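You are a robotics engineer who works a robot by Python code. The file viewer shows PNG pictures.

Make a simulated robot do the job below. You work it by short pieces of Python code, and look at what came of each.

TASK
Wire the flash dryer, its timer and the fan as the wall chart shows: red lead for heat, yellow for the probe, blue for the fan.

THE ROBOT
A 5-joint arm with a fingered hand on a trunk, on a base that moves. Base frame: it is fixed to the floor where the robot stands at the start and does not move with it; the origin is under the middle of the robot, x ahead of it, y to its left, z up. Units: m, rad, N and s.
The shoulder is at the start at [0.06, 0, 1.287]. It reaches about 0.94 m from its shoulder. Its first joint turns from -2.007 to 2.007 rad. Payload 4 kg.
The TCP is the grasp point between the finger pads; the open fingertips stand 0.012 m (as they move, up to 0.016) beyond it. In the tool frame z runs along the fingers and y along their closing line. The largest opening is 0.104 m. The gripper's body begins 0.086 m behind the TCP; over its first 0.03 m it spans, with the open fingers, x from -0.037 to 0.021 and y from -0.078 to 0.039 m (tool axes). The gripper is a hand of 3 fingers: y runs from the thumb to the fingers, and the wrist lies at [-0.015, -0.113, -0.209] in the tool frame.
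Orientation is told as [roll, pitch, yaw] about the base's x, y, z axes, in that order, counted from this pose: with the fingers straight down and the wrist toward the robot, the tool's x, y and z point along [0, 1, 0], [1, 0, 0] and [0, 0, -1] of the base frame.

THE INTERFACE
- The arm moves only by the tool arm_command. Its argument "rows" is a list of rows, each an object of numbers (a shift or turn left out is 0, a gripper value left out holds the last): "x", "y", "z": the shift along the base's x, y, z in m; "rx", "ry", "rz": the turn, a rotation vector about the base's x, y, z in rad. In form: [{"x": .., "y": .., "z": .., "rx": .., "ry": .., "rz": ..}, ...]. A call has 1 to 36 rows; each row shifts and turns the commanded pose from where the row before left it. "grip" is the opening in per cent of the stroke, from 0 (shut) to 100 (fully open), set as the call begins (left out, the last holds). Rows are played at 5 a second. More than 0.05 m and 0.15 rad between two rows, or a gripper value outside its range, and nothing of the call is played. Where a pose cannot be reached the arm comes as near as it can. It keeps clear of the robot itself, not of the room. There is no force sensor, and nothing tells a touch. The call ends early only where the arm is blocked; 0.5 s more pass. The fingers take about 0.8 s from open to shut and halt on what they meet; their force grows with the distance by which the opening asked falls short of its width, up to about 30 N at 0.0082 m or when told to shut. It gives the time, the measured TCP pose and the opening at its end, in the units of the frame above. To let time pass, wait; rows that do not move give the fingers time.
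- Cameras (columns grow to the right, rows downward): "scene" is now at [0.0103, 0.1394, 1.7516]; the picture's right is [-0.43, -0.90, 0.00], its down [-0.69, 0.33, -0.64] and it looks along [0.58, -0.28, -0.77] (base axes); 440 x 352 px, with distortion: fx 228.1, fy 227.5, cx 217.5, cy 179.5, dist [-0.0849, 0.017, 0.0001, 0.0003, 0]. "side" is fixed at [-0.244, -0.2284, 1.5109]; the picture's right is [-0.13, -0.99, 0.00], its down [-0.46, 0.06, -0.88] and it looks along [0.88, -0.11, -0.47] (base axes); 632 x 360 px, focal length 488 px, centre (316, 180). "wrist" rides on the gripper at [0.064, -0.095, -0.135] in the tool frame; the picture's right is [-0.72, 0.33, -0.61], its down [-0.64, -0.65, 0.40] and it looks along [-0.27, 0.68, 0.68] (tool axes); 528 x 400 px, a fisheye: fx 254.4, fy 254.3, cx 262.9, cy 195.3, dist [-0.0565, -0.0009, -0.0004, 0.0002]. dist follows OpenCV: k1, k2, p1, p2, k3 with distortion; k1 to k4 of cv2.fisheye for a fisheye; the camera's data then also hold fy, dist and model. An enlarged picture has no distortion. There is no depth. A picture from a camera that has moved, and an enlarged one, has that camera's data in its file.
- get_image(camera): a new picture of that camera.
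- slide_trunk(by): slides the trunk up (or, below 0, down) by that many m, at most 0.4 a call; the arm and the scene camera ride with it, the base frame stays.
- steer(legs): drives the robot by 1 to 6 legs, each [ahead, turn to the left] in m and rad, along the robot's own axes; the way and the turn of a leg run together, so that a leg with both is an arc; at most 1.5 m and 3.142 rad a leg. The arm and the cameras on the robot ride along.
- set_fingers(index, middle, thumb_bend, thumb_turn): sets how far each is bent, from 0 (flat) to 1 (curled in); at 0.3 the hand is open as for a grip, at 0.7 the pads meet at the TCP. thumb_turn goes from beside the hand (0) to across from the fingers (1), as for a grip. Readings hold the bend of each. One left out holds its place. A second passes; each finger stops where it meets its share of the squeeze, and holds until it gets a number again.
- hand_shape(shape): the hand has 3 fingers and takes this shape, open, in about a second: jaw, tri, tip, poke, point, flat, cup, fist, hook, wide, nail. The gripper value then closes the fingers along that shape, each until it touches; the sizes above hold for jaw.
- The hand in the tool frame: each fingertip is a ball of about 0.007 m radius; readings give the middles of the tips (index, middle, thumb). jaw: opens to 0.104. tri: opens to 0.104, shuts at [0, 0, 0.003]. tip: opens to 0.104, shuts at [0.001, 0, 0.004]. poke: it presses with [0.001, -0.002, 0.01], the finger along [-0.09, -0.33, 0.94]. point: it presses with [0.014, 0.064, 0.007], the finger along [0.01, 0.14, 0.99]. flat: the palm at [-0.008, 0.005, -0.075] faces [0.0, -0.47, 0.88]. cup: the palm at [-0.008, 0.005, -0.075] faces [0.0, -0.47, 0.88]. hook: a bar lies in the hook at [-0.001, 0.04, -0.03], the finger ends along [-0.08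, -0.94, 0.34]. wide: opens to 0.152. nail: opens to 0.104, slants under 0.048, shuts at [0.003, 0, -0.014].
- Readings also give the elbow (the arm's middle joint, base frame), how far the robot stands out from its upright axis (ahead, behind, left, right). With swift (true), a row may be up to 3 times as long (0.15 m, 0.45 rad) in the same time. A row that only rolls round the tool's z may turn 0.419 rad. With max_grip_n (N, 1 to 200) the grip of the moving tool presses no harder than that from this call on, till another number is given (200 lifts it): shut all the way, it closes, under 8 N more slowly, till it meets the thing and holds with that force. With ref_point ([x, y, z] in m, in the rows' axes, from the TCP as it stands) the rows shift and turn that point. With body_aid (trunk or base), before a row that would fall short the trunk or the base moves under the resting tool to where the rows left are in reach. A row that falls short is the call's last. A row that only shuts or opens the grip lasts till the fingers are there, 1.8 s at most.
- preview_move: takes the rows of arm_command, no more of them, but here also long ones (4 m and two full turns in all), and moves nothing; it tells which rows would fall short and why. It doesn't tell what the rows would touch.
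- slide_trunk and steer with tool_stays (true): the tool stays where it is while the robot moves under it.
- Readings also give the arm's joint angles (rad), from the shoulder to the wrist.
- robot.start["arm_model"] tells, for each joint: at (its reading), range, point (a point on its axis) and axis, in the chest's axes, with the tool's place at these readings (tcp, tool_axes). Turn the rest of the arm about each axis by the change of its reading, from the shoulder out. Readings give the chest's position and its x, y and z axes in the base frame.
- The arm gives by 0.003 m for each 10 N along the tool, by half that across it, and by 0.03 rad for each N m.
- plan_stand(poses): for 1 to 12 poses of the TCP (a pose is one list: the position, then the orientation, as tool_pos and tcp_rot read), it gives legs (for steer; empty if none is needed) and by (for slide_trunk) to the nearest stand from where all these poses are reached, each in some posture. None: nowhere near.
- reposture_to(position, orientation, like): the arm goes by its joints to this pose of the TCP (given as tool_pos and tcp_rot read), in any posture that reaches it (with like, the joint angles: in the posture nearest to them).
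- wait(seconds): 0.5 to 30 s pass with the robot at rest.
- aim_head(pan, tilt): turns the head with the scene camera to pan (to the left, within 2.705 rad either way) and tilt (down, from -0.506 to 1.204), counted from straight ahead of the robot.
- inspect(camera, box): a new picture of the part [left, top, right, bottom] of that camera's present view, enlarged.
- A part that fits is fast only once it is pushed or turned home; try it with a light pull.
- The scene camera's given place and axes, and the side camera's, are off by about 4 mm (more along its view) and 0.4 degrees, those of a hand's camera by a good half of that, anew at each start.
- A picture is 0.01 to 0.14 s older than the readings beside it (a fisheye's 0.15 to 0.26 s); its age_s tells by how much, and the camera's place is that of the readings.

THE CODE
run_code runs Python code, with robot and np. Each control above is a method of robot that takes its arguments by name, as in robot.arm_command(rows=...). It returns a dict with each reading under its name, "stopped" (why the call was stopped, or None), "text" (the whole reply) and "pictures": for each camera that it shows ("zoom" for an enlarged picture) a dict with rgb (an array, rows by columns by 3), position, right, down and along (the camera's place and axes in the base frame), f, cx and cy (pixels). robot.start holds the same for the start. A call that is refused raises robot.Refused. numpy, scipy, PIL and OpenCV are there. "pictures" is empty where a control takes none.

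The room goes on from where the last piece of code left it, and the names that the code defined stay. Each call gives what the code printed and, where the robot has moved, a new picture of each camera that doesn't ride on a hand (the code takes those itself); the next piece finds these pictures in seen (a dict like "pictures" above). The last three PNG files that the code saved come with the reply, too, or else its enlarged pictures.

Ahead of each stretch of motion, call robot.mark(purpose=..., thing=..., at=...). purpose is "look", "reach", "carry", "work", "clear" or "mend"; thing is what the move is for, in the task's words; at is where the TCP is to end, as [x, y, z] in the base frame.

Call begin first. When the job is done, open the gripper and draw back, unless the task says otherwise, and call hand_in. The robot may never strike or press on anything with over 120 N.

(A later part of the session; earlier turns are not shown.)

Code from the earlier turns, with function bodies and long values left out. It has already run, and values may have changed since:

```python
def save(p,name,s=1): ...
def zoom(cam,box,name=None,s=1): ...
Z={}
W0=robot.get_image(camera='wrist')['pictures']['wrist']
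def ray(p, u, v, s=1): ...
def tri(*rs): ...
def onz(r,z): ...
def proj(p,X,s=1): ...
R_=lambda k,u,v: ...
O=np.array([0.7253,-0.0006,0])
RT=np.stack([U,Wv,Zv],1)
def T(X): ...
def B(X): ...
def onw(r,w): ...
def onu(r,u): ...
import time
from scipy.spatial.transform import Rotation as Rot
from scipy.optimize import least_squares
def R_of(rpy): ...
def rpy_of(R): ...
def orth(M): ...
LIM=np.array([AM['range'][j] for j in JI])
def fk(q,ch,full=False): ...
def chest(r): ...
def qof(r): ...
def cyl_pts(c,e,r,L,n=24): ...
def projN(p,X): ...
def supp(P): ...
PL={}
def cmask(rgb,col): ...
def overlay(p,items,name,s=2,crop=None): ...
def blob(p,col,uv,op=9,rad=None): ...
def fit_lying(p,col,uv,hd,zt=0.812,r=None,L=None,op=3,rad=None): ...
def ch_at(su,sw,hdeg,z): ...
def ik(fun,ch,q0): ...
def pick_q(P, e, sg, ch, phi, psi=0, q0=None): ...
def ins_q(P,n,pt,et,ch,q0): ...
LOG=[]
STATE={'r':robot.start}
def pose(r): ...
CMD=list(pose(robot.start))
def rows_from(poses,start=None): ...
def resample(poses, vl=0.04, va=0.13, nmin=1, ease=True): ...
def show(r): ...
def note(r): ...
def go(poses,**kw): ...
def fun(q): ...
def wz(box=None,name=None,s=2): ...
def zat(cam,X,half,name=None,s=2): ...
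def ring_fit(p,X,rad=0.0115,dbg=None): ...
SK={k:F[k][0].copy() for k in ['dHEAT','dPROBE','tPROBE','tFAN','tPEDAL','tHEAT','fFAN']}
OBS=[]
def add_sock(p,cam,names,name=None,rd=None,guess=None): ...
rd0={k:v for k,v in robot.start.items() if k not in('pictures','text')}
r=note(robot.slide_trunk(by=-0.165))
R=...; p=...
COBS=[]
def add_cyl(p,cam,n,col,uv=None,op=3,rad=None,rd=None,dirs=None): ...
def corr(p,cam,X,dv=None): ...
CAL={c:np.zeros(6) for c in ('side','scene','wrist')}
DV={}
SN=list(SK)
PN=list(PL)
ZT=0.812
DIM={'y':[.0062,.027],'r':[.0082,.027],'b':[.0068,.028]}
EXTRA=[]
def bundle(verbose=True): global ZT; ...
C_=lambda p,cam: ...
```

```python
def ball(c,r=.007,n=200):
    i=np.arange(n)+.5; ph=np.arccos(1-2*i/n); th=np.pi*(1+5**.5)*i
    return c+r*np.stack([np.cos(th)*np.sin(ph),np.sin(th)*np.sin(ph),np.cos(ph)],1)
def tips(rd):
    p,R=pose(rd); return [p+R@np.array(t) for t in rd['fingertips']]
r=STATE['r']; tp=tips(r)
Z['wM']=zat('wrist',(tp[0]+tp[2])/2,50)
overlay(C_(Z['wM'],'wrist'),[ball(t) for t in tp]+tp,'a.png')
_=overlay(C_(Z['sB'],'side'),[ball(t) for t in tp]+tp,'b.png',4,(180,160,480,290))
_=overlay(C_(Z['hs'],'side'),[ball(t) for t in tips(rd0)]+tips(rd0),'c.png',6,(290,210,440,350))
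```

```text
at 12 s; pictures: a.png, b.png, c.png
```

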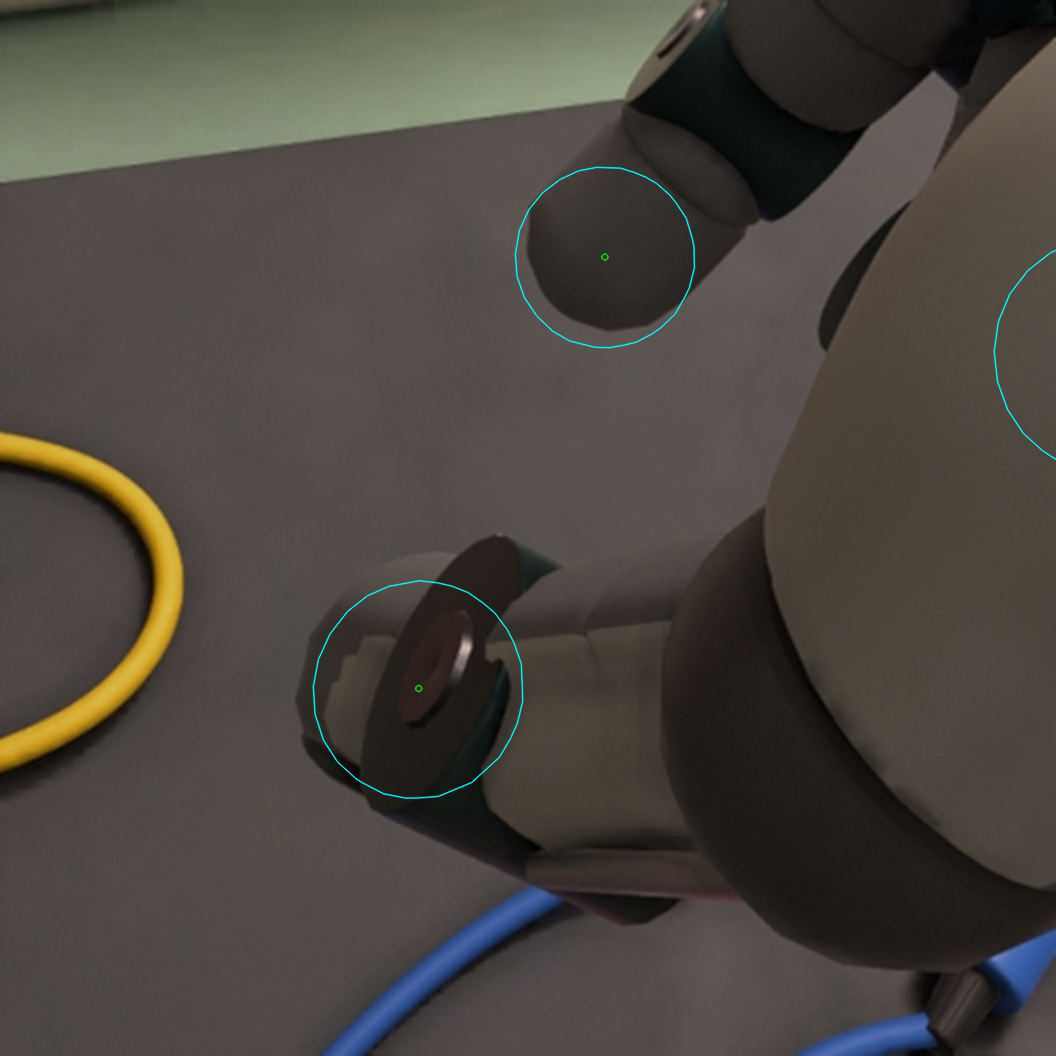

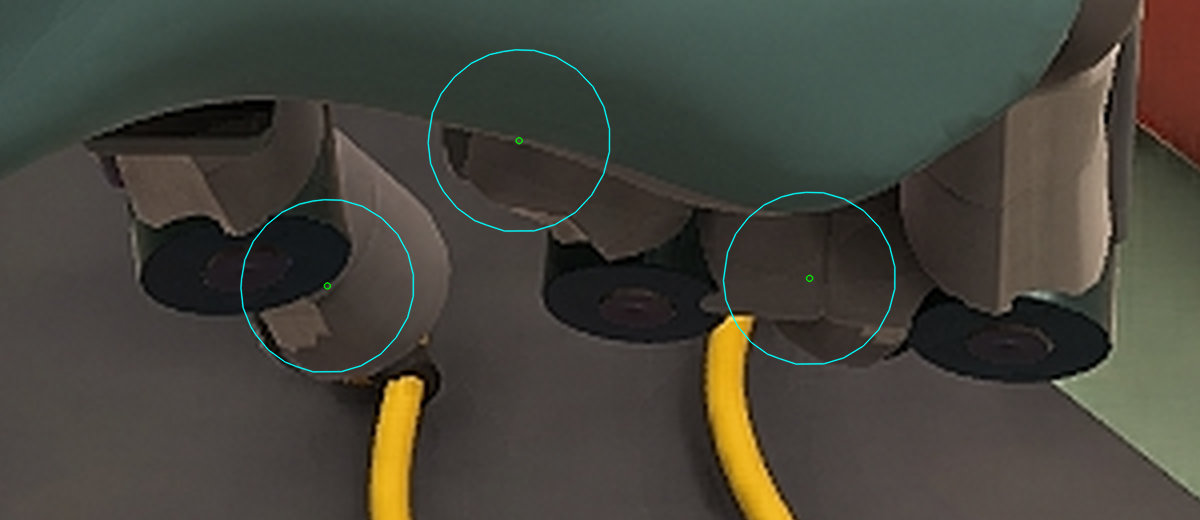

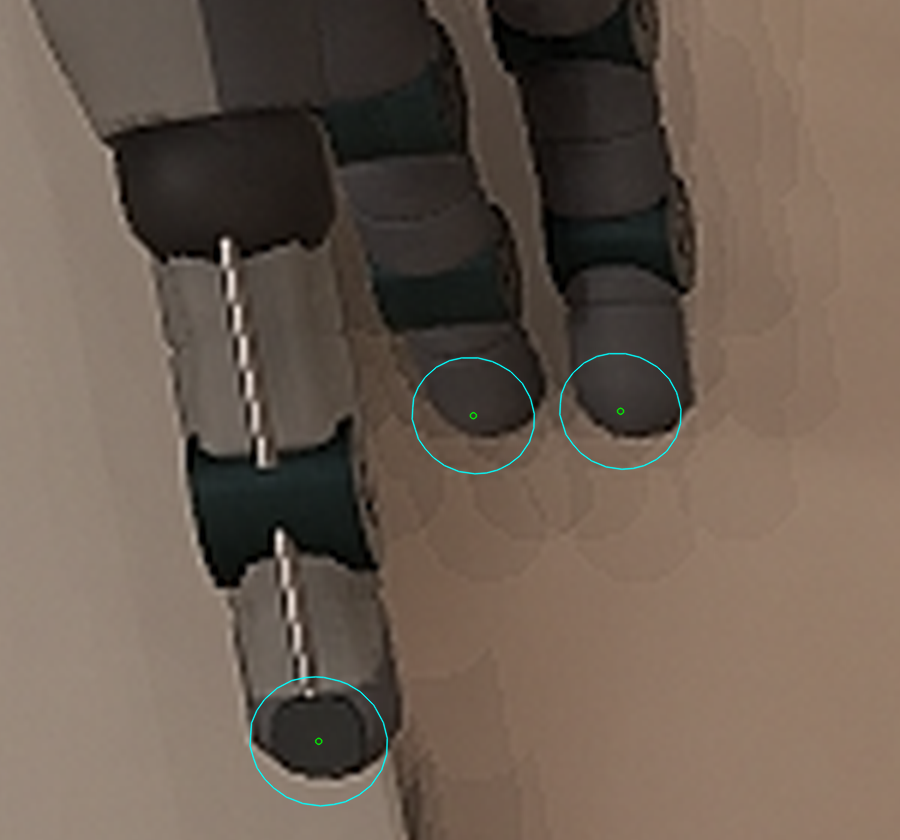

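```python
def tipobs(p,cam,rd,i,uv,sig=6e-4):
    X0=tips(rd)[i]; uv=np.array(uv,float); p={a:b for a,b in p.items() if a!='rgb'}
    def g(X,S,zt,D,P):
        q=corr(p,cam,X); return (proj(q,X0)-uv)/(q['f']*sig/np.linalg.norm(X0-q['position']))
    EXTRA.append(g)
rB=Z['sB']['rd']
tipobs(Z['wM'],'wrist',rB,0,(613/2,243/2),7e-4); tipobs(Z['wM'],'wrist',rB,2,(421/2,678/2),9e-4)
tipobs(Z['sB'],'side',rB,2,(180+351/4,160+282/4),8e-4); tipobs(Z['sB'],'side',rB,0,(180+848/4,160+279/4),8e-4)
for i,uv in enumerate([(486,378),(633,377),(325,705)]): tipobs(Z['hs'],'side',rd0,i,(290+uv[0]/6,210+uv[1]/6),1.2e-3)
# the picture at 4.8 s was taken as the arm settled: trust its pose less
_old=[o for o in OBS+COBS if o['cam']=='wrist' and o['t']==4.8]
OBS[:]=[o for o in OBS if not(o['cam']=='wrist' and o['t']==4.8 and o['k'] not in('fFAN','tHEAT'))]; COBS[:]=[o for o in COBS if not(o['cam']=='wrist' and o['t']==4.8)]
bundle()
for r_ in LOG+[rd0]:
    p,R=fk(qof(r_),chest(r_)); pm,Rm=pose(r_); print((R.T@(pm-p)*1e3).round(1),(Rot.from_matrix(R.T@Rm).as_rotvec()*1e3).round(1))
```

```text
rms 0.3582134305494389 0.5005452679288686 worst (np.float64(0.9), 'wrist', 'tFAN', 12.2)
side [ 0.6  1.8  1.6  3.8 -3.9  5. ] [2.2 1.4 1.7 1.4 2.2 1.3]
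scene [ 0.5  0.3  2.  -1.5  3.5  2. ] [3.6 3.6 1.9 2.8 2.8 2. ]
wrist [ 0.8  2.5 -0.  -3.1  1.7  2.5] [0.6 0.6 0.8 1.5 1.9 1.4]
dHEAT [0.0648 0.3478 0.86  ] [0.91 0.84 1.01]
dPROBE [0.1547 0.3482 0.86  ] [0.81 0.8  1.  ]
tPROBE [0.2747 0.3489 0.8598] [0.75 0.77 0.97]
tFAN [0.3277 0.3491 0.8598] [0.76 0.78 0.97]
tPEDAL [0.3814 0.3494 0.8598] [0.78 0.8  0.98]
tHEAT [0.4345 0.3496 0.8598] [0.81 0.83 0.98]
fFAN [0.5746 0.3498 0.8601] [0.92 1.   1.16]
ZT 0.8226965342979805 0.0009873871348364412 {'y': array([0.0061, 0.0274]), 'r': array([0.008 , 0.0277]), 'b': array([0.0068, 0.0272])}
y1 [0.058  0.2571 0.8288] 81.2
y2 [0.0641 0.2952 0.8288] 81.2
r1 [0.0867 0.139  0.8307] 66.8
r2 [0.1021 0.1752 0.8307] 66.8
b1 [0.3423 0.1963 0.8295] -49.4
b2 [0.3676 0.1666 0.8295] -48.8
0.0 [-0.   -0.1  -0.02  0.06  1.59  0.94]
4.8 [-0.21 -0.03 -0.18 -0.14 -6.34  0.16]
9.6 [-0.03  0.13  0.31 -0.22  0.6  -1.15]
12.2 [ 0.24  0.09 -0.1  -0.07  0.41  0.24]
[-0.8 -1.5 -1.1] [ 3.8  0.2 -1.4]
[-0.7 -0.9 -1.7] [ 0.4 -0.4  2.3]
[-1.1  0.7 -0.4] [1.  0.7 3. ]
[-0.6 -0.5  0.9] [1.2 0.8 2.1]
[-1.4 -1.3 -1. ] [ 3.8  0.2 -0.4]
at 12 s; pictures: none, as the robot has not moved
```

```python
CH=chest(STATE['r'])
GC=np.array([0,-0.0005,0.0035])     # middle between the two fingertip balls
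def hand_spheres(g=0.024):
    h=g/2; S=[((0,h+.007,.0037),.007),((0,-h-.008,.0033),.008),((.003,h+.014,-.014),.009),((.008,.034,-.038),.010),((.013,.03,-.06),.010),((.013,.028,-.085),.013),
     ((-.018,.033,-.038),.011),((-.018,.03,-.06),.010),((-.018,.028,-.085),.013),((-.013,.009,-.036),.010),((-.0095,-.004,-.047),.007),
     ((0,-h-.02,-.018),.011),((.002,-.04,-.05),.012),((.003,-.048,-.075),.018),((-.008,-.01,-.10),.028),((-.008,-.045,-.105),.03),((-.015,-.06,-.14),.042),((-.015,-.085,-.172),.045),((-.015,-.113,-.209),.055),
     ((.067,-.103,-.143),.02),((.04,-.09,-.15),.01)]
    return np.array([s[0] for s in S]),np.array([s[1] for s in S])
BOX={'dryer':([.02,.348,.8],[.2,.5,.905]),'head':([.02,.350,.97],[.2,.48,1.025]),'timer':([.24,.349,.8],[.462,.5,.95]),'fanb':([.508,.35,.8],[.64,.45,.9]),'fan':([.51,.37,.8],[.64,.43,1.04]),'wall':([-.3,-1,0],[-.03,1,2]),'mat':([-.1,-.02,.5],[2,1,.8227])}
CAPS={}
def clear(poses,g=0.024,skip=()):
    P,rr=hand_spheres(g); out={}
    for j,(p,R) in enumerate(poses):
        X=(p+P@R.T-O)@RT
        for k,(lo,hi) in BOX.items():
            d=np.linalg.norm(np.maximum(np.maximum(np.array(lo)-X,X-np.array(hi)),0),axis=1)-rr
            if k=='mat': d[:2]+=.1
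            if k not in out or d.min()<out[k][0]: out[k]=(d.min(),j,int(d.argmin()))
        for k,(a,b,r_) in CAPS.items():
            if k in skip: continue
            a,b=T(a),T(b); t=np.clip((X-a)@(b-a)/((b-a)@(b-a)),0,1); d=np.linalg.norm(X-a-np.outer(t,b-a),axis=1)-rr-r_
            if k not in out or d.min()<out[k][0]: out[k]=(d.min(),j,int(d.argmin()))
    print('clearance mm (row, part):',{k:(round(v[0]*1e3,1),v[1],v[2]) for k,v in out.items() if v[0]<.03})
def set_caps():
    for n,(c,e,r_,L) in PL.items(): CAPS[n]=(c-e*L/2,c+e*L/2,r_)
set_caps()
def ik_pr(P,pt,pitch,roll,q0):
    o=least_squares(lambda q:(lambda p,R:np.r_[p+R@pt-P,.3*(q[1]+q[2]+q[3]-pitch),.3*(q[4]-roll)])(*fk(q,CH)),q0); 
    assert np.abs(o.fun).max()<1e-4 and (o.x>LIM[:,0]).all() and (o.x<LIM[:,1]).all(),(o.x,o.fun); return o.x
def q_cmd():
    q,err=ik(lambda p,R:np.r_[p-CMD[0],.2*Rot.from_matrix(R@CMD[1].T).as_rotvec()],CH,qof(STATE['r'])); return q
def bez(C,t):
    C=[np.array(c,float) for c in C]
    while len(C)>1: C=[a+(b-a)*t for a,b in zip(C[:-1],C[1:])]
    return C[0]
def curve(qa,qb,via=(),pt=GC,t0=0.,t1=1.,n=50):
    """Bezier of the point pt through control points via; pitch and roll blend between t0 and t1"""
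    pa,Ra=fk(qa,CH); pb,Rb=fk(qb,CH); C=[pa+Ra@pt]+list(via)+[pb+Rb@pt]; q=qa; out=[]
    for t in np.linspace(0,1,n):
        a=np.clip((t-t0)/(t1-t0),0,1); a=a*a*(3-2*a)*.5+.5*a
        q=ik_pr(bez(C,t),pt,qa[1:4].sum()*(1-a)+qb[1:4].sum()*a,qa[4]*(1-a)+qb[4]*a,q); out.append(fk(q,CH))
    return out
def grasp_q(n,sg,phi,psi=0,back=.003,h=None,up=0,dv=np.zeros(3)):
    c,e,r_,L=PL[n]; P=c-e*back+dv; P[2]=ZT+(h if h is not None else .0075)+up
    phi,psi=np.radians([phi,psi])
    def fun(p,R): return np.r_[p+R@GC-P,.2*(R[2,1]+np.sin(psi)),.2*(sg*R[2,0]-np.sin(phi)*np.cos(psi))]
    d=CH[1].T@(P-CH[0]); q,err=ik(fun,CH,[-np.arctan2(d[1],d[0]-.06),1.1,1.4,-.2,sg*.9]); p,R=fk(q,CH)
    print(n,'q',q.round(2),'err',round(err,5),'theta',np.degrees(np.arcsin(R[:,1]@e)).round(1)); return q,P
qg,Pg=grasp_q('y2',1,34); clear([fk(qg,CH)],skip=['y2'])
qh,Ph=grasp_q('y2',1,34,up=.024)
D=curve(q_cmd(),qh,[B([.09,.26,.93])]); P2=resample(D,.04,.13); print(len(P2)); clear(P2)
print(robot.preview_move(rows=rows_from(P2))['text'])
```

```text
y2 q [ 0.92  1.04  1.47 -0.22  0.84] err 0.0 theta -6.8
clearance mm (row, part): {'dryer': (np.float64(14.4), 0, 3), 'mat': (np.float64(14.3), 0, 11), 'y1': (np.float64(3.1), 0, 11)}
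y2 q [ 0.92  0.99  1.5  -0.19  0.84] err 0.0 theta -6.8
10
clearance mm (row, part): {'dryer': (np.float64(14.4), 9, 3), 'y1': (np.float64(18.0), 9, 1), 'y2': (np.float64(18.0), 9, 1)}
every row is in reach
fingertips at the last pose, as now bent (base frame): [[0.81, -0.311, 0.854], [0.77, -0.296, 0.891], [0.801, -0.273, 0.855]]
at 12 s; pictures: scene, side
```

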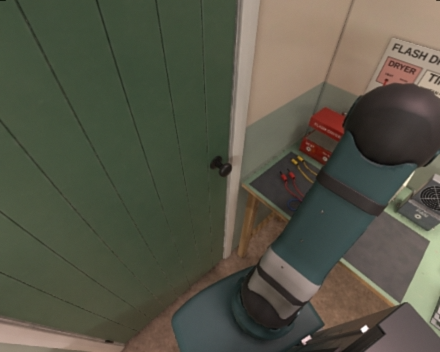

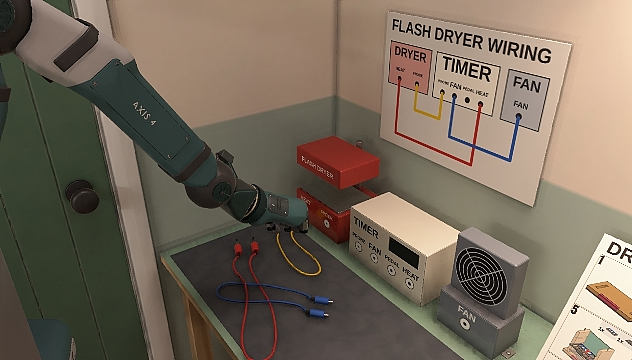

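```python
robot.mark(purpose='reach',thing='yellow lead, plug for the dryer PROBE socket',at=[float(x) for x in fk(qg,CH)[0]])
r=go(P2+[P2[-1]]); tp=tips(r)
Z['wN']=zat('wrist',PL['y2'][0]+[0,0,.012],60)
overlay(C_(Z['wN'],'wrist'),[ball(tp[0]),ball(tp[2],.008)]+[cyl_pts(*PL[n]) for n in ('y1','y2')],'a.png')
Z['sC']=zat('side',PL['y2'][0]+[0,0,.012],53)
_=overlay(C_(Z['sC'],'side'),[ball(tp[0]),ball(tp[2],.008)]+[cyl_pts(*PL[n]) for n in ('y1','y2')],'b.png')
Z['wO']=wz(None,'c.png')
```

```text
{'stopped': None, 'time_s': 14.5, 'gripper_width': 0.0238, 'bend': [0.6, 0.93, 0.61, 1.0], 'joint angles': [0.92, 0.977, 0.0, 1.506, 0.0, -0.188, 0.84]}
tips [[0.0001, 0.0188, 0.0037], [-0.0095, -0.0037, -0.0469], [-0.0005, -0.0202, 0.0033]]
tcp(u,w,z) [0.0694 0.2919 0.8592] off cmd mm [ 0.3694 -2.8124  2.1018] mrad [ 0.0553 -3.555   4.1336]
at 15 s; pictures: scene, side, a.png, b.png, c.png
```

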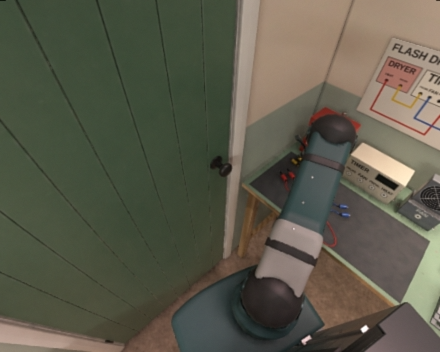

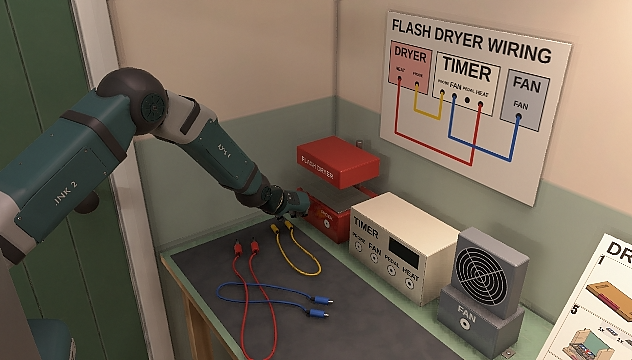

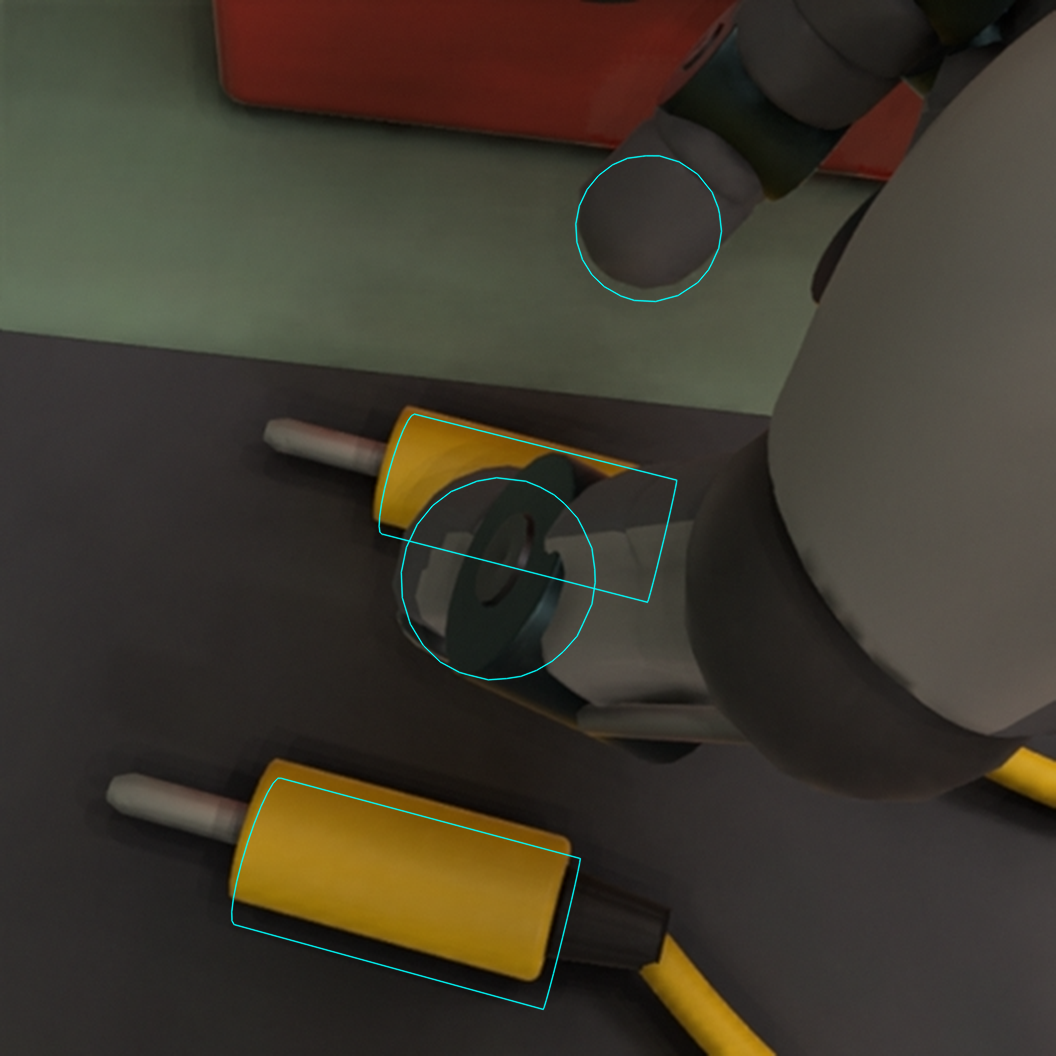

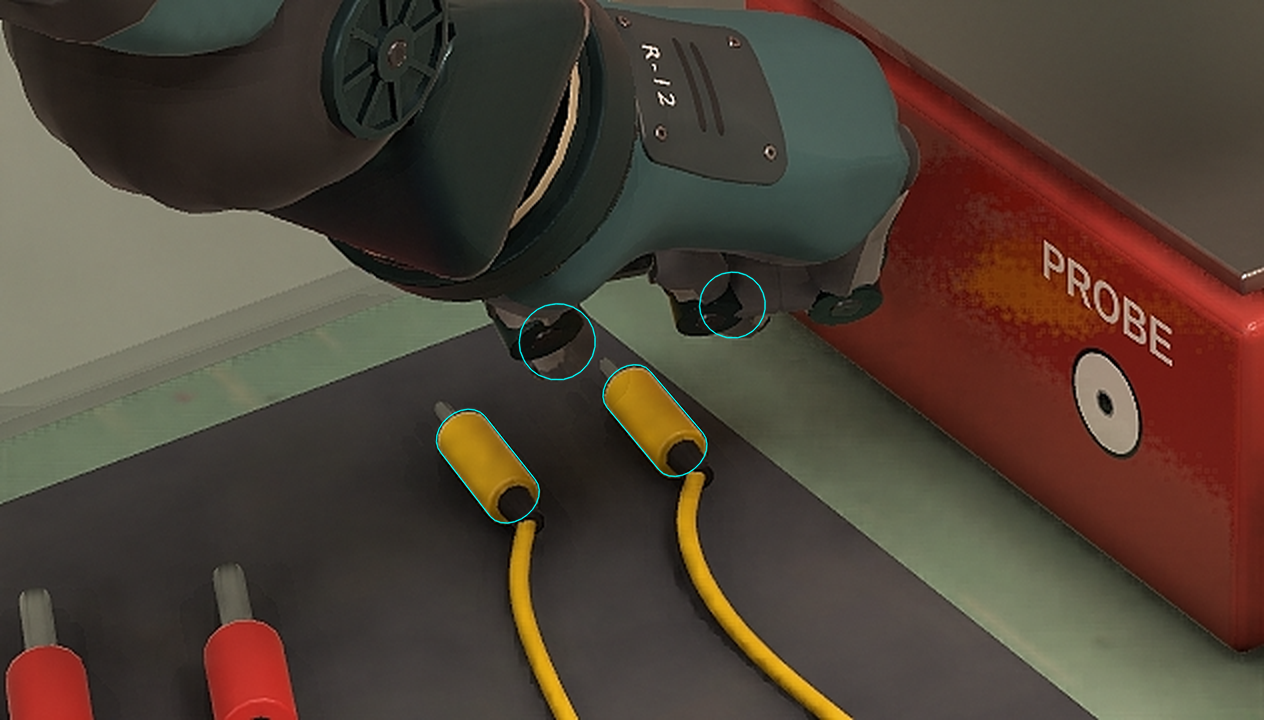

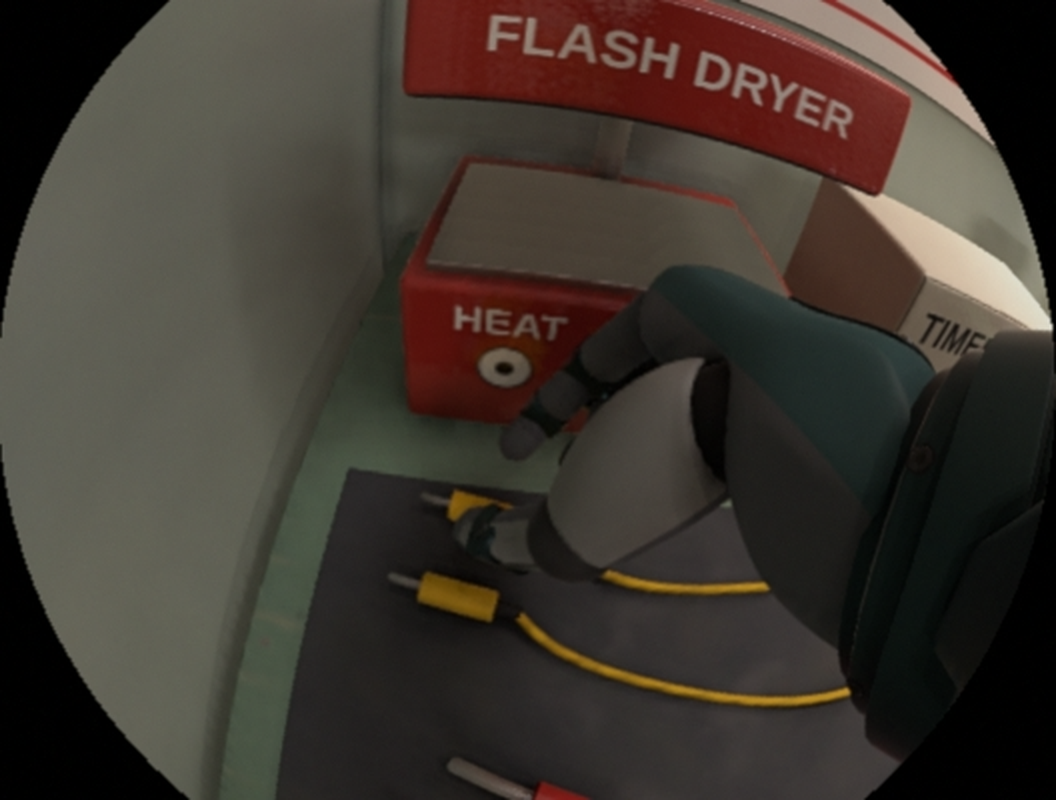

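```python
STOPS={}
def camM(p): return orth(np.stack([p['right'],p['down'],p['along']],1))
def add_stop(p,rd=None):
    rd=rd or p['rd']; STOPS[rd['time_s']]=dict(rd=rd,cp=np.array(p['position']),cM=camM(p),pose=pose(rd))
add_stop(W0,rd0)
for k in ['wA','wD','wH','wO']: add_stop(Z[k])
def mount_nom():
    ps=[s['pose'][1].T@(s['cp']-s['pose'][0]) for s in STOPS.values()]; Ms=[s['pose'][1].T@s['cM'] for s in STOPS.values()]
    return np.mean(ps,0),orth(np.mean(Ms,0)),np.std(ps,0)
MN=mount_nom(); print(MN[0],MN[2])
TOBS=[]
def tipobs(p,cam,rd,i,uv,sig=6e-4): TOBS.append(dict(p={a:b for a,b in p.items() if a!='rgb'},cam=cam,t=rd['time_s'],pt=np.array(rd['fingertips'][i]),uv=np.array(uv,float),sig=sig))
EXTRA.clear()
tipobs(Z['wM'],'wrist',rB,0,(613/2,243/2),4e-4); tipobs(Z['wM'],'wrist',rB,2,(421/2,678/2),8e-4)
tipobs(Z['sB'],'side',rB,2,(180+351/4,160+282/4),6e-4); tipobs(Z['sB'],'side',rB,0,(180+848/4,160+279/4),6e-4)
for i,uv in enumerate([(486,378),(633,377),(325,705)]): tipobs(Z['hs'],'side',rd0,i,(290+uv[0]/6,210+uv[1]/6),1.0e-3)
add_cyl(Z['wN'],'wrist','y1','y')
Z['wP']=zat('wrist',SK['dHEAT'],44); add_sock(Z['wP'],'wrist',['dHEAT'])
Z['wQ']=zat('wrist',PL['r2'][0],44,'b.png')
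def app(P,x): return P[0]+P[1]@x[:3],P[1]@Rot.from_rotvec(x[3:]).as_matrix()
def dif(P,Q): return np.r_[Q[1].T@(P[0]-Q[0]),Rot.from_matrix(Q[1].T@P[1]).as_rotvec()]
def comp(P,Q): return P[0]+P[1]@Q[0],P[1]@Q[1]
def withpose(p,P): q=dict(p); q['position']=P[0]; q['right'],q['down'],q['along']=P[1].T; return q
PL0=dict(PL); TOOL={}; MT=None; XS={}
SIG=np.array([5e-4]*3+[1.6e-3]*3)
def bundle(verbose=True):
    global ZT,MT,MNE
    ts=sorted(STOPS); names=[('side',6),('scene',6),('wrist',6),('mn',6),('zt',1)]+[(k,3) for k in SN]+[('d'+c,2) for c in 'yrb']+[(n,3) for n in PL0]+[(t,6) for t in ts]
    init={'side':CAL['side'],'scene':CAL['scene'],'wrist':CAL['wrist'],'mn':np.zeros(6),'zt':[ZT],**SK,**{'d'+c:DIM[c] for c in 'yrb'},**{n:[v[0][0],v[0][1],np.arctan2(v[1][1],v[1][0])] for n,v in PL0.items()},**{t:np.zeros(6) for t in ts}}
    init.update({k:v for k,v in XS.items() if k=='mn' or k in ts})
    x0=np.concatenate([np.array(init[k],float) for k,_ in names]); ix={}; i=0
    for k,n in names: ix[k]=slice(i,i+n); i+=n
    def un(x):
        X={k:x[s] for k,s in ix.items()}
        P={n:(np.array([X[n][0],X[n][1],X['zt'][0]+X['d'+n[0]][0]]),np.array([np.cos(X[n][2]),np.sin(X[n][2]),0]),*X['d'+n[0]]) for n in PL0}
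        return X,P,{t:app(STOPS[t]['pose'],X[t]) for t in ts},app(MN,X['mn']),app(MN,X['mn']+X['wrist'])
    def f(x,parts=False):
        X,P,TL,mn,mt=un(x); a=[];b=[];c=[]; cache={}
        def cam(o):
            key=(o['cam'],o['t'] if o['cam']!='side' else 0)
            if key not in cache: cache[key]=comp(TL[o['t']],mt) if o['cam']=='wrist' else app((np.array(o['p']['position']),camM(o['p'])),X[o['cam']])
            return withpose(o['p'],cache[key])
        for o in OBS:
            p=cam(o); dist=np.linalg.norm(X[o['k']]-p['position']); a.append((proj(p,X[o['k']])-o['uv'])/np.hypot(.25,p['f']*8e-5/dist))
        for o in COBS:
            p=cam(o); dist=np.linalg.norm(P[o['k']][0]-p['position']); b.append((supp(projN(p,cyl_pts(*P[o['k']])))-o['s'])[::3]/np.hypot(1.2,p['f']*4e-4/dist))
        for o in TOBS:
            p=cam(o); Y=TL[o['t']][0]+TL[o['t']][1]@o['pt']; c.append((proj(p,Y)-o['uv'])/(p['f']*o['sig']/np.linalg.norm(Y-p['position'])))
        pr=[X['side']/np.array([.004,.004,.006,.007,.007,.007]),X['scene']/np.array([.004,.004,.006,.007,.007,.007]),X['wrist']/np.array([.0022,.0022,.003,.004,.004,.004])]
        for t in ts:
            k=3 if t==4.8 else 1; pr+=[X[t]/SIG/k,dif(comp(TL[t],mn),(STOPS[t]['cp'],STOPS[t]['cM']))/SIG/k]
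        S=X; zs=np.array([S[k][2] for k in SN]); pr.append((zs[[1]]-zs[0])/1e-4); pr.append((zs[3:6]-zs[2])/1e-4); pr.append((zs[[2,6]]-zs[0])/3e-4)
        d=S['tHEAT']-S['tPROBE']; pr+= [(S['tFAN']-S['tPROBE']-d/3)/1.5e-4,(S['tPEDAL']-S['tPROBE']-2*d/3)/1.5e-4]
        pr+=[np.atleast_1d(g(X,P,TL,mt)) for g in EXTRA]
        return (a,b,c,pr) if parts else np.concatenate(a+b+c+pr)
    o=least_squares(f,x0,x_scale=1e-3,loss='soft_l1',f_scale=2.,max_nfev=25)
    X,P,TL,MNE,MT=un(o.x); XS.update(X); CAL.update({c:X[c] for c in CAL}); SK.update({k:X[k] for k in SN}); DIM.update({c:list(X['d'+c]) for c in 'yrb'}); PL0.update(P); ZT=X['zt'][0]; TOOL.update(TL)
    sd=np.sqrt(np.diag(np.linalg.pinv(o.jac.T@o.jac)))
    if verbose:
        a,b,c,pr=f(o.x,True)
        print('rms',np.sqrt(np.mean(np.square(a))).round(2),np.sqrt(np.mean(np.square(b))).round(2),np.sqrt(np.mean(np.square(c))).round(2),'worst',max((np.abs(v).max().round(1),oo['cam'],oo['k'],oo['t']) for v,oo in zip(a,OBS)))
        for c in CAL: print(c,(CAL[c]*1e3).round(1),(sd[ix[c]]*1e3).round(1))
        for k in SN: print(k,T(SK[k]),(sd[ix[k]]*1e3).round(2))
        print('ZT',ZT,sd[ix['zt']],{c:np.round(v,4) for c,v in DIM.items()})
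        for n in PL0: et=RT.T@PL0[n][1]; print(n,T(PL0[n][0]),np.degrees(np.arctan2(-et[0],et[1])).round(1))
        for t in ts[-6:]: print(t,'vs reading',(X[t]*1e3).round(1),'vs picture',(dif(comp(TL[t],MNE),(STOPS[t]['cp'],STOPS[t]['cM']))*1e3).round(1),'vs fk',(dif(TL[t],fk(qof(STOPS[t]['rd']),chest(STOPS[t]['rd'])))*1e3).round(1))
t0=time.time(); bundle(); print(time.time()-t0); PL.update(PL0)
def C_(p,cam):
    if cam=='wrist': return withpose(p,comp(TOOL[p['rd']['time_s']],MT))
    return withpose(p,app((np.array(p['position']),camM(p)),CAL[cam]))
def tips(rd):
    p,R=TOOL.get(rd['time_s'],pose(rd)); return [p+R@np.array(t) for t in rd['fingertips']]
tp=tips(STATE['r']); _=overlay(C_(Z['wN'],'wrist'),[ball(tp[0]),ball(tp[2],.008)]+[cyl_pts(*PL[n]) for n in ('y1','y2')],'a.png')
```

```text
[ 0.0647 -0.0948 -0.1352] [0.0012 0.0009 0.0007]
wrist dHEAT [251.75 244.73] r 10.61 res 0.026 [0.0626 0.3478 0.864 ]
rms 0.37 0.56 0.92 worst (np.float64(0.9), 'wrist', 'tHEAT', 0.0)
side [-1.   2.7 -1.   5.  -2.1  2.2] [2.  1.3 1.5 1.2 1.9 1.2]
scene [ 0.8  0.3  0.2 -1.2  3.4  1.2] [3.6 3.6 1.8 2.7 2.8 2. ]
wrist [ 1.   2.6 -0.9 -0.8  2.3  2.2] [0.6 0.6 0.8 1.4 1.5 1.5]
dHEAT [0.0641 0.3491 0.8596] [0.64 0.68 0.81]
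dPROBE [0.1543 0.3496 0.8596] [0.6  0.66 0.81]
tPROBE [0.2746 0.3503 0.8595] [0.59 0.67 0.8 ]
tFAN [0.3277 0.3505 0.8596] [0.6 0.7 0.8]
tPEDAL [0.3815 0.3509 0.8595] [0.64 0.74 0.8 ]
tHEAT [0.4347 0.3511 0.8595] [0.67 0.79 0.81]
fFAN [0.5751 0.3516 0.8596] [0.82 0.99 0.87]
ZT 0.8217704981123072 [0.0008] {'y': array([0.006 , 0.0276]), 'r': array([0.008 , 0.0278]), 'b': array([0.0068, 0.0274])}
y1 [0.0572 0.2585 0.8278] 81.2
y2 [0.0632 0.2967 0.8278] 81.4
r1 [0.0863 0.1397 0.8298] 66.8
r2 [0.1016 0.1761 0.8298] 66.8
b1 [0.3424 0.1974 0.8286] -49.5
b2 [0.3677 0.1675 0.8286] -48.8
0.0 vs reading [ 1.5 -0.   0.2 -1.7  0.2  0.5] vs picture [ 1.1 -0.4 -0.2 -0.8  0.7  2.1] vs fk [ 0.1 -1.4 -0.8  2.1  0.4  0.1]
4.8 vs reading [ 0.3 -0.3  0.   2.7  2.  -4.5] vs picture [-1.  -0.5 -0.6  1.  -5.3 -0.6] vs fk [-0.4 -1.2 -1.6  3.   1.5 -2.3]
9.6 vs reading [-0.4  0.4  0.1 -0.5 -2.5  0.8] vs picture [-0.3  0.3  0.6  0.1 -0.2 -0.8] vs fk [-1.5  1.1 -0.3  0.6 -1.8  3.8]
12.2 vs reading [-0.6  0.3 -0.   1.1 -0.1 -1. ] vs picture [-0.1  0.2  0.7  0.1 -0.4  0.5] vs fk [-1.2 -0.2  0.9  2.3  0.7  1.1]
14.5 vs reading [ 0.3  0.5 -0.6  0.5  2.   0.2] vs picture [-0.3 -0.  -1.8  0.3  0.8 -1.1] vs fk [-0.7  0.4 -0.8  0.5  0.3 -1.1]
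10.863479375839233
at 15 s; pictures: b.png, a.png
```

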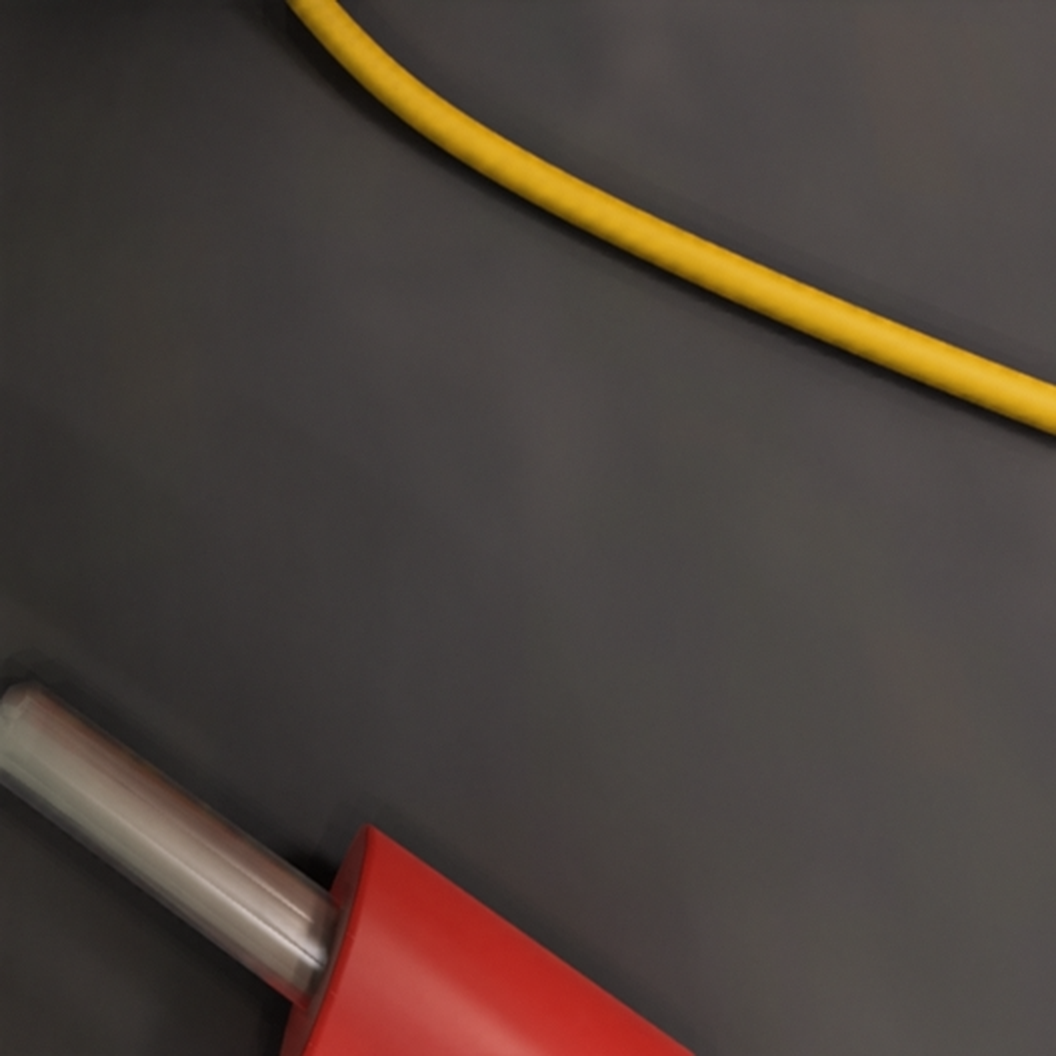

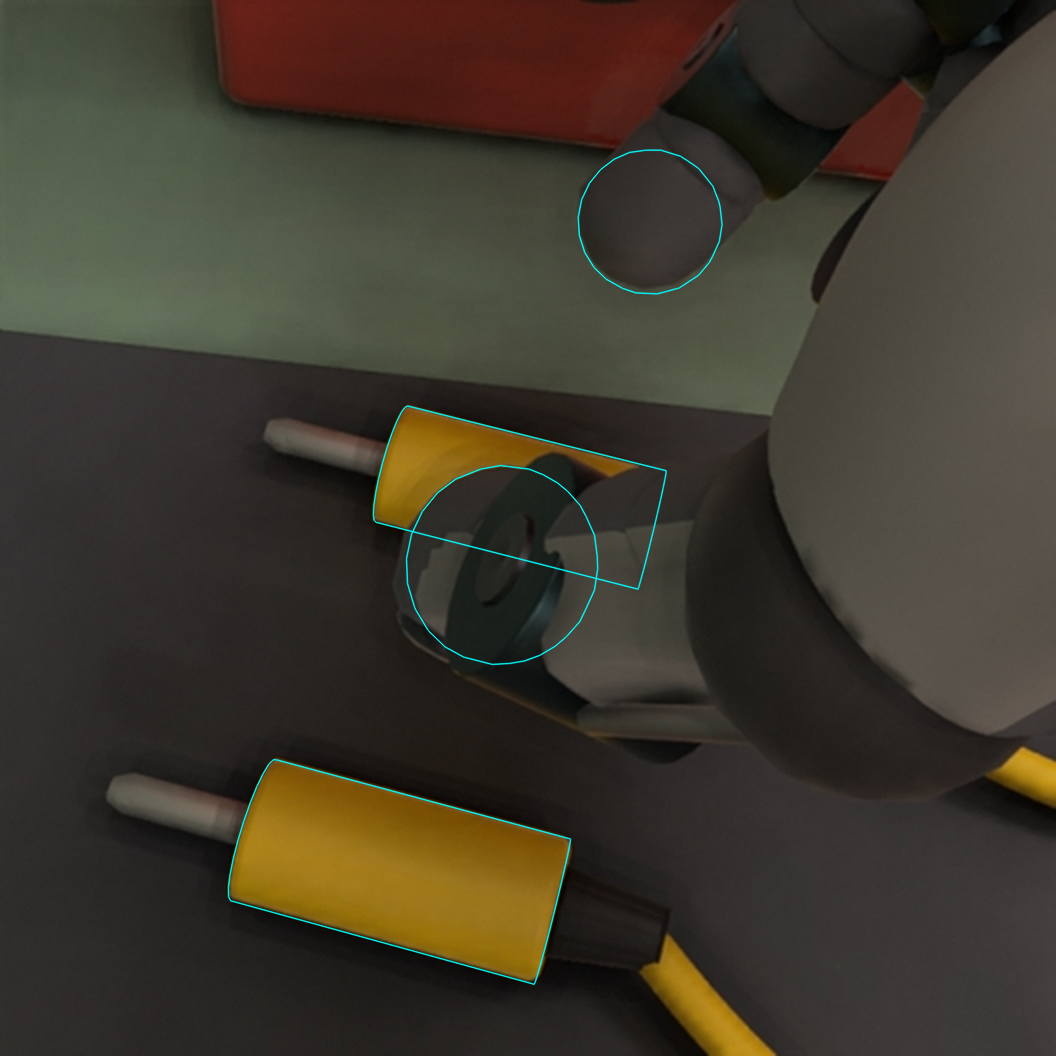

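```python
def sync(P=None):
    """take the best estimate of the present pose as the start of the next rows"""
    P=P or TOOL.get(STATE['r']['time_s']) or best_pose()
    q,err=ik(lambda p,R:np.r_[p-P[0],.1*Rot.from_matrix(R@P[1].T).as_rotvec()],CH,qof(STATE['r'])); CMD[:]=fk(q,CH); return q
def best_pose():
    r=STATE['r']; w=robot.get_image(camera='wrist')['pictures']['wrist']
    Rc=camM(w)@MNE[1].T; Pc=(np.array(w['position'])-Rc@MNE[0],Rc); Pr=pose(r); return app(Pr,dif(Pc,Pr)/2)
set_caps(); qa=sync()
qg,Pg=grasp_q('y2',1,34)
pa,Ra=fk(qa,CH)
D=curve(qa,qg,[Pg+[0,0,.016]],n=20); P3=resample(D,.009,.1); print(len(P3)); clear(P3,skip=['y2'])
r=go(P3+[P3[-1]])
def look(X,names=('a.png','b.png'),items=None,half=55):
    w=zat('wrist',X,half); add_stop(w); t=w['rd']['time_s']
    if t not in TOOL: TOOL[t]=best_pose()
    s=zat('side',X,53); tp=tips(STATE['r']); it=[ball(tp[0]),ball(tp[2],.008)]+(items or [])
    overlay(C_(w,'wrist'),it,names[0]); overlay(C_(s,'side'),it,names[1]); return w,s
w,s=look(PL['y2'][0],items=[cyl_pts(*PL[n]) for n in ('y1','y2')])
print([T(t) for t in tips(r)],ZT)
```

```text
y2 q [ 0.92  1.05  1.46 -0.22  0.84] err 0.0 theta -6.9
5
clearance mm (row, part): {'dryer': (np.float64(12.9), 4, 3), 'mat': (np.float64(13.4), 4, 11), 'y1': (np.float64(3.2), 4, 11)}
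{'stopped': None, 'time_s': 15.8, 'gripper_width': 0.0245, 'bend': [0.6, 0.93, 0.61, 1.0], 'joint angles': [0.922, 1.049, 0.0, 1.452, 0.0, -0.208, 0.84]}
tips [[0.0001, 0.0188, 0.0037], [-0.0095, -0.0037, -0.0469], [-0.0005, -0.0202, 0.0033]]
tcp(u,w,z) [0.0675 0.2987 0.8344] off cmd mm [-0.6882  2.4313  2.2279] mrad [ 1.8169 -0.932   0.7251]
[array([0.0709, 0.3169, 0.8308]), array([0.0998, 0.2855, 0.8674]), array([0.0612, 0.2791, 0.8308])] 0.8217704981123072
at 16 s; pictures: scene, side, a.png, b.png
```

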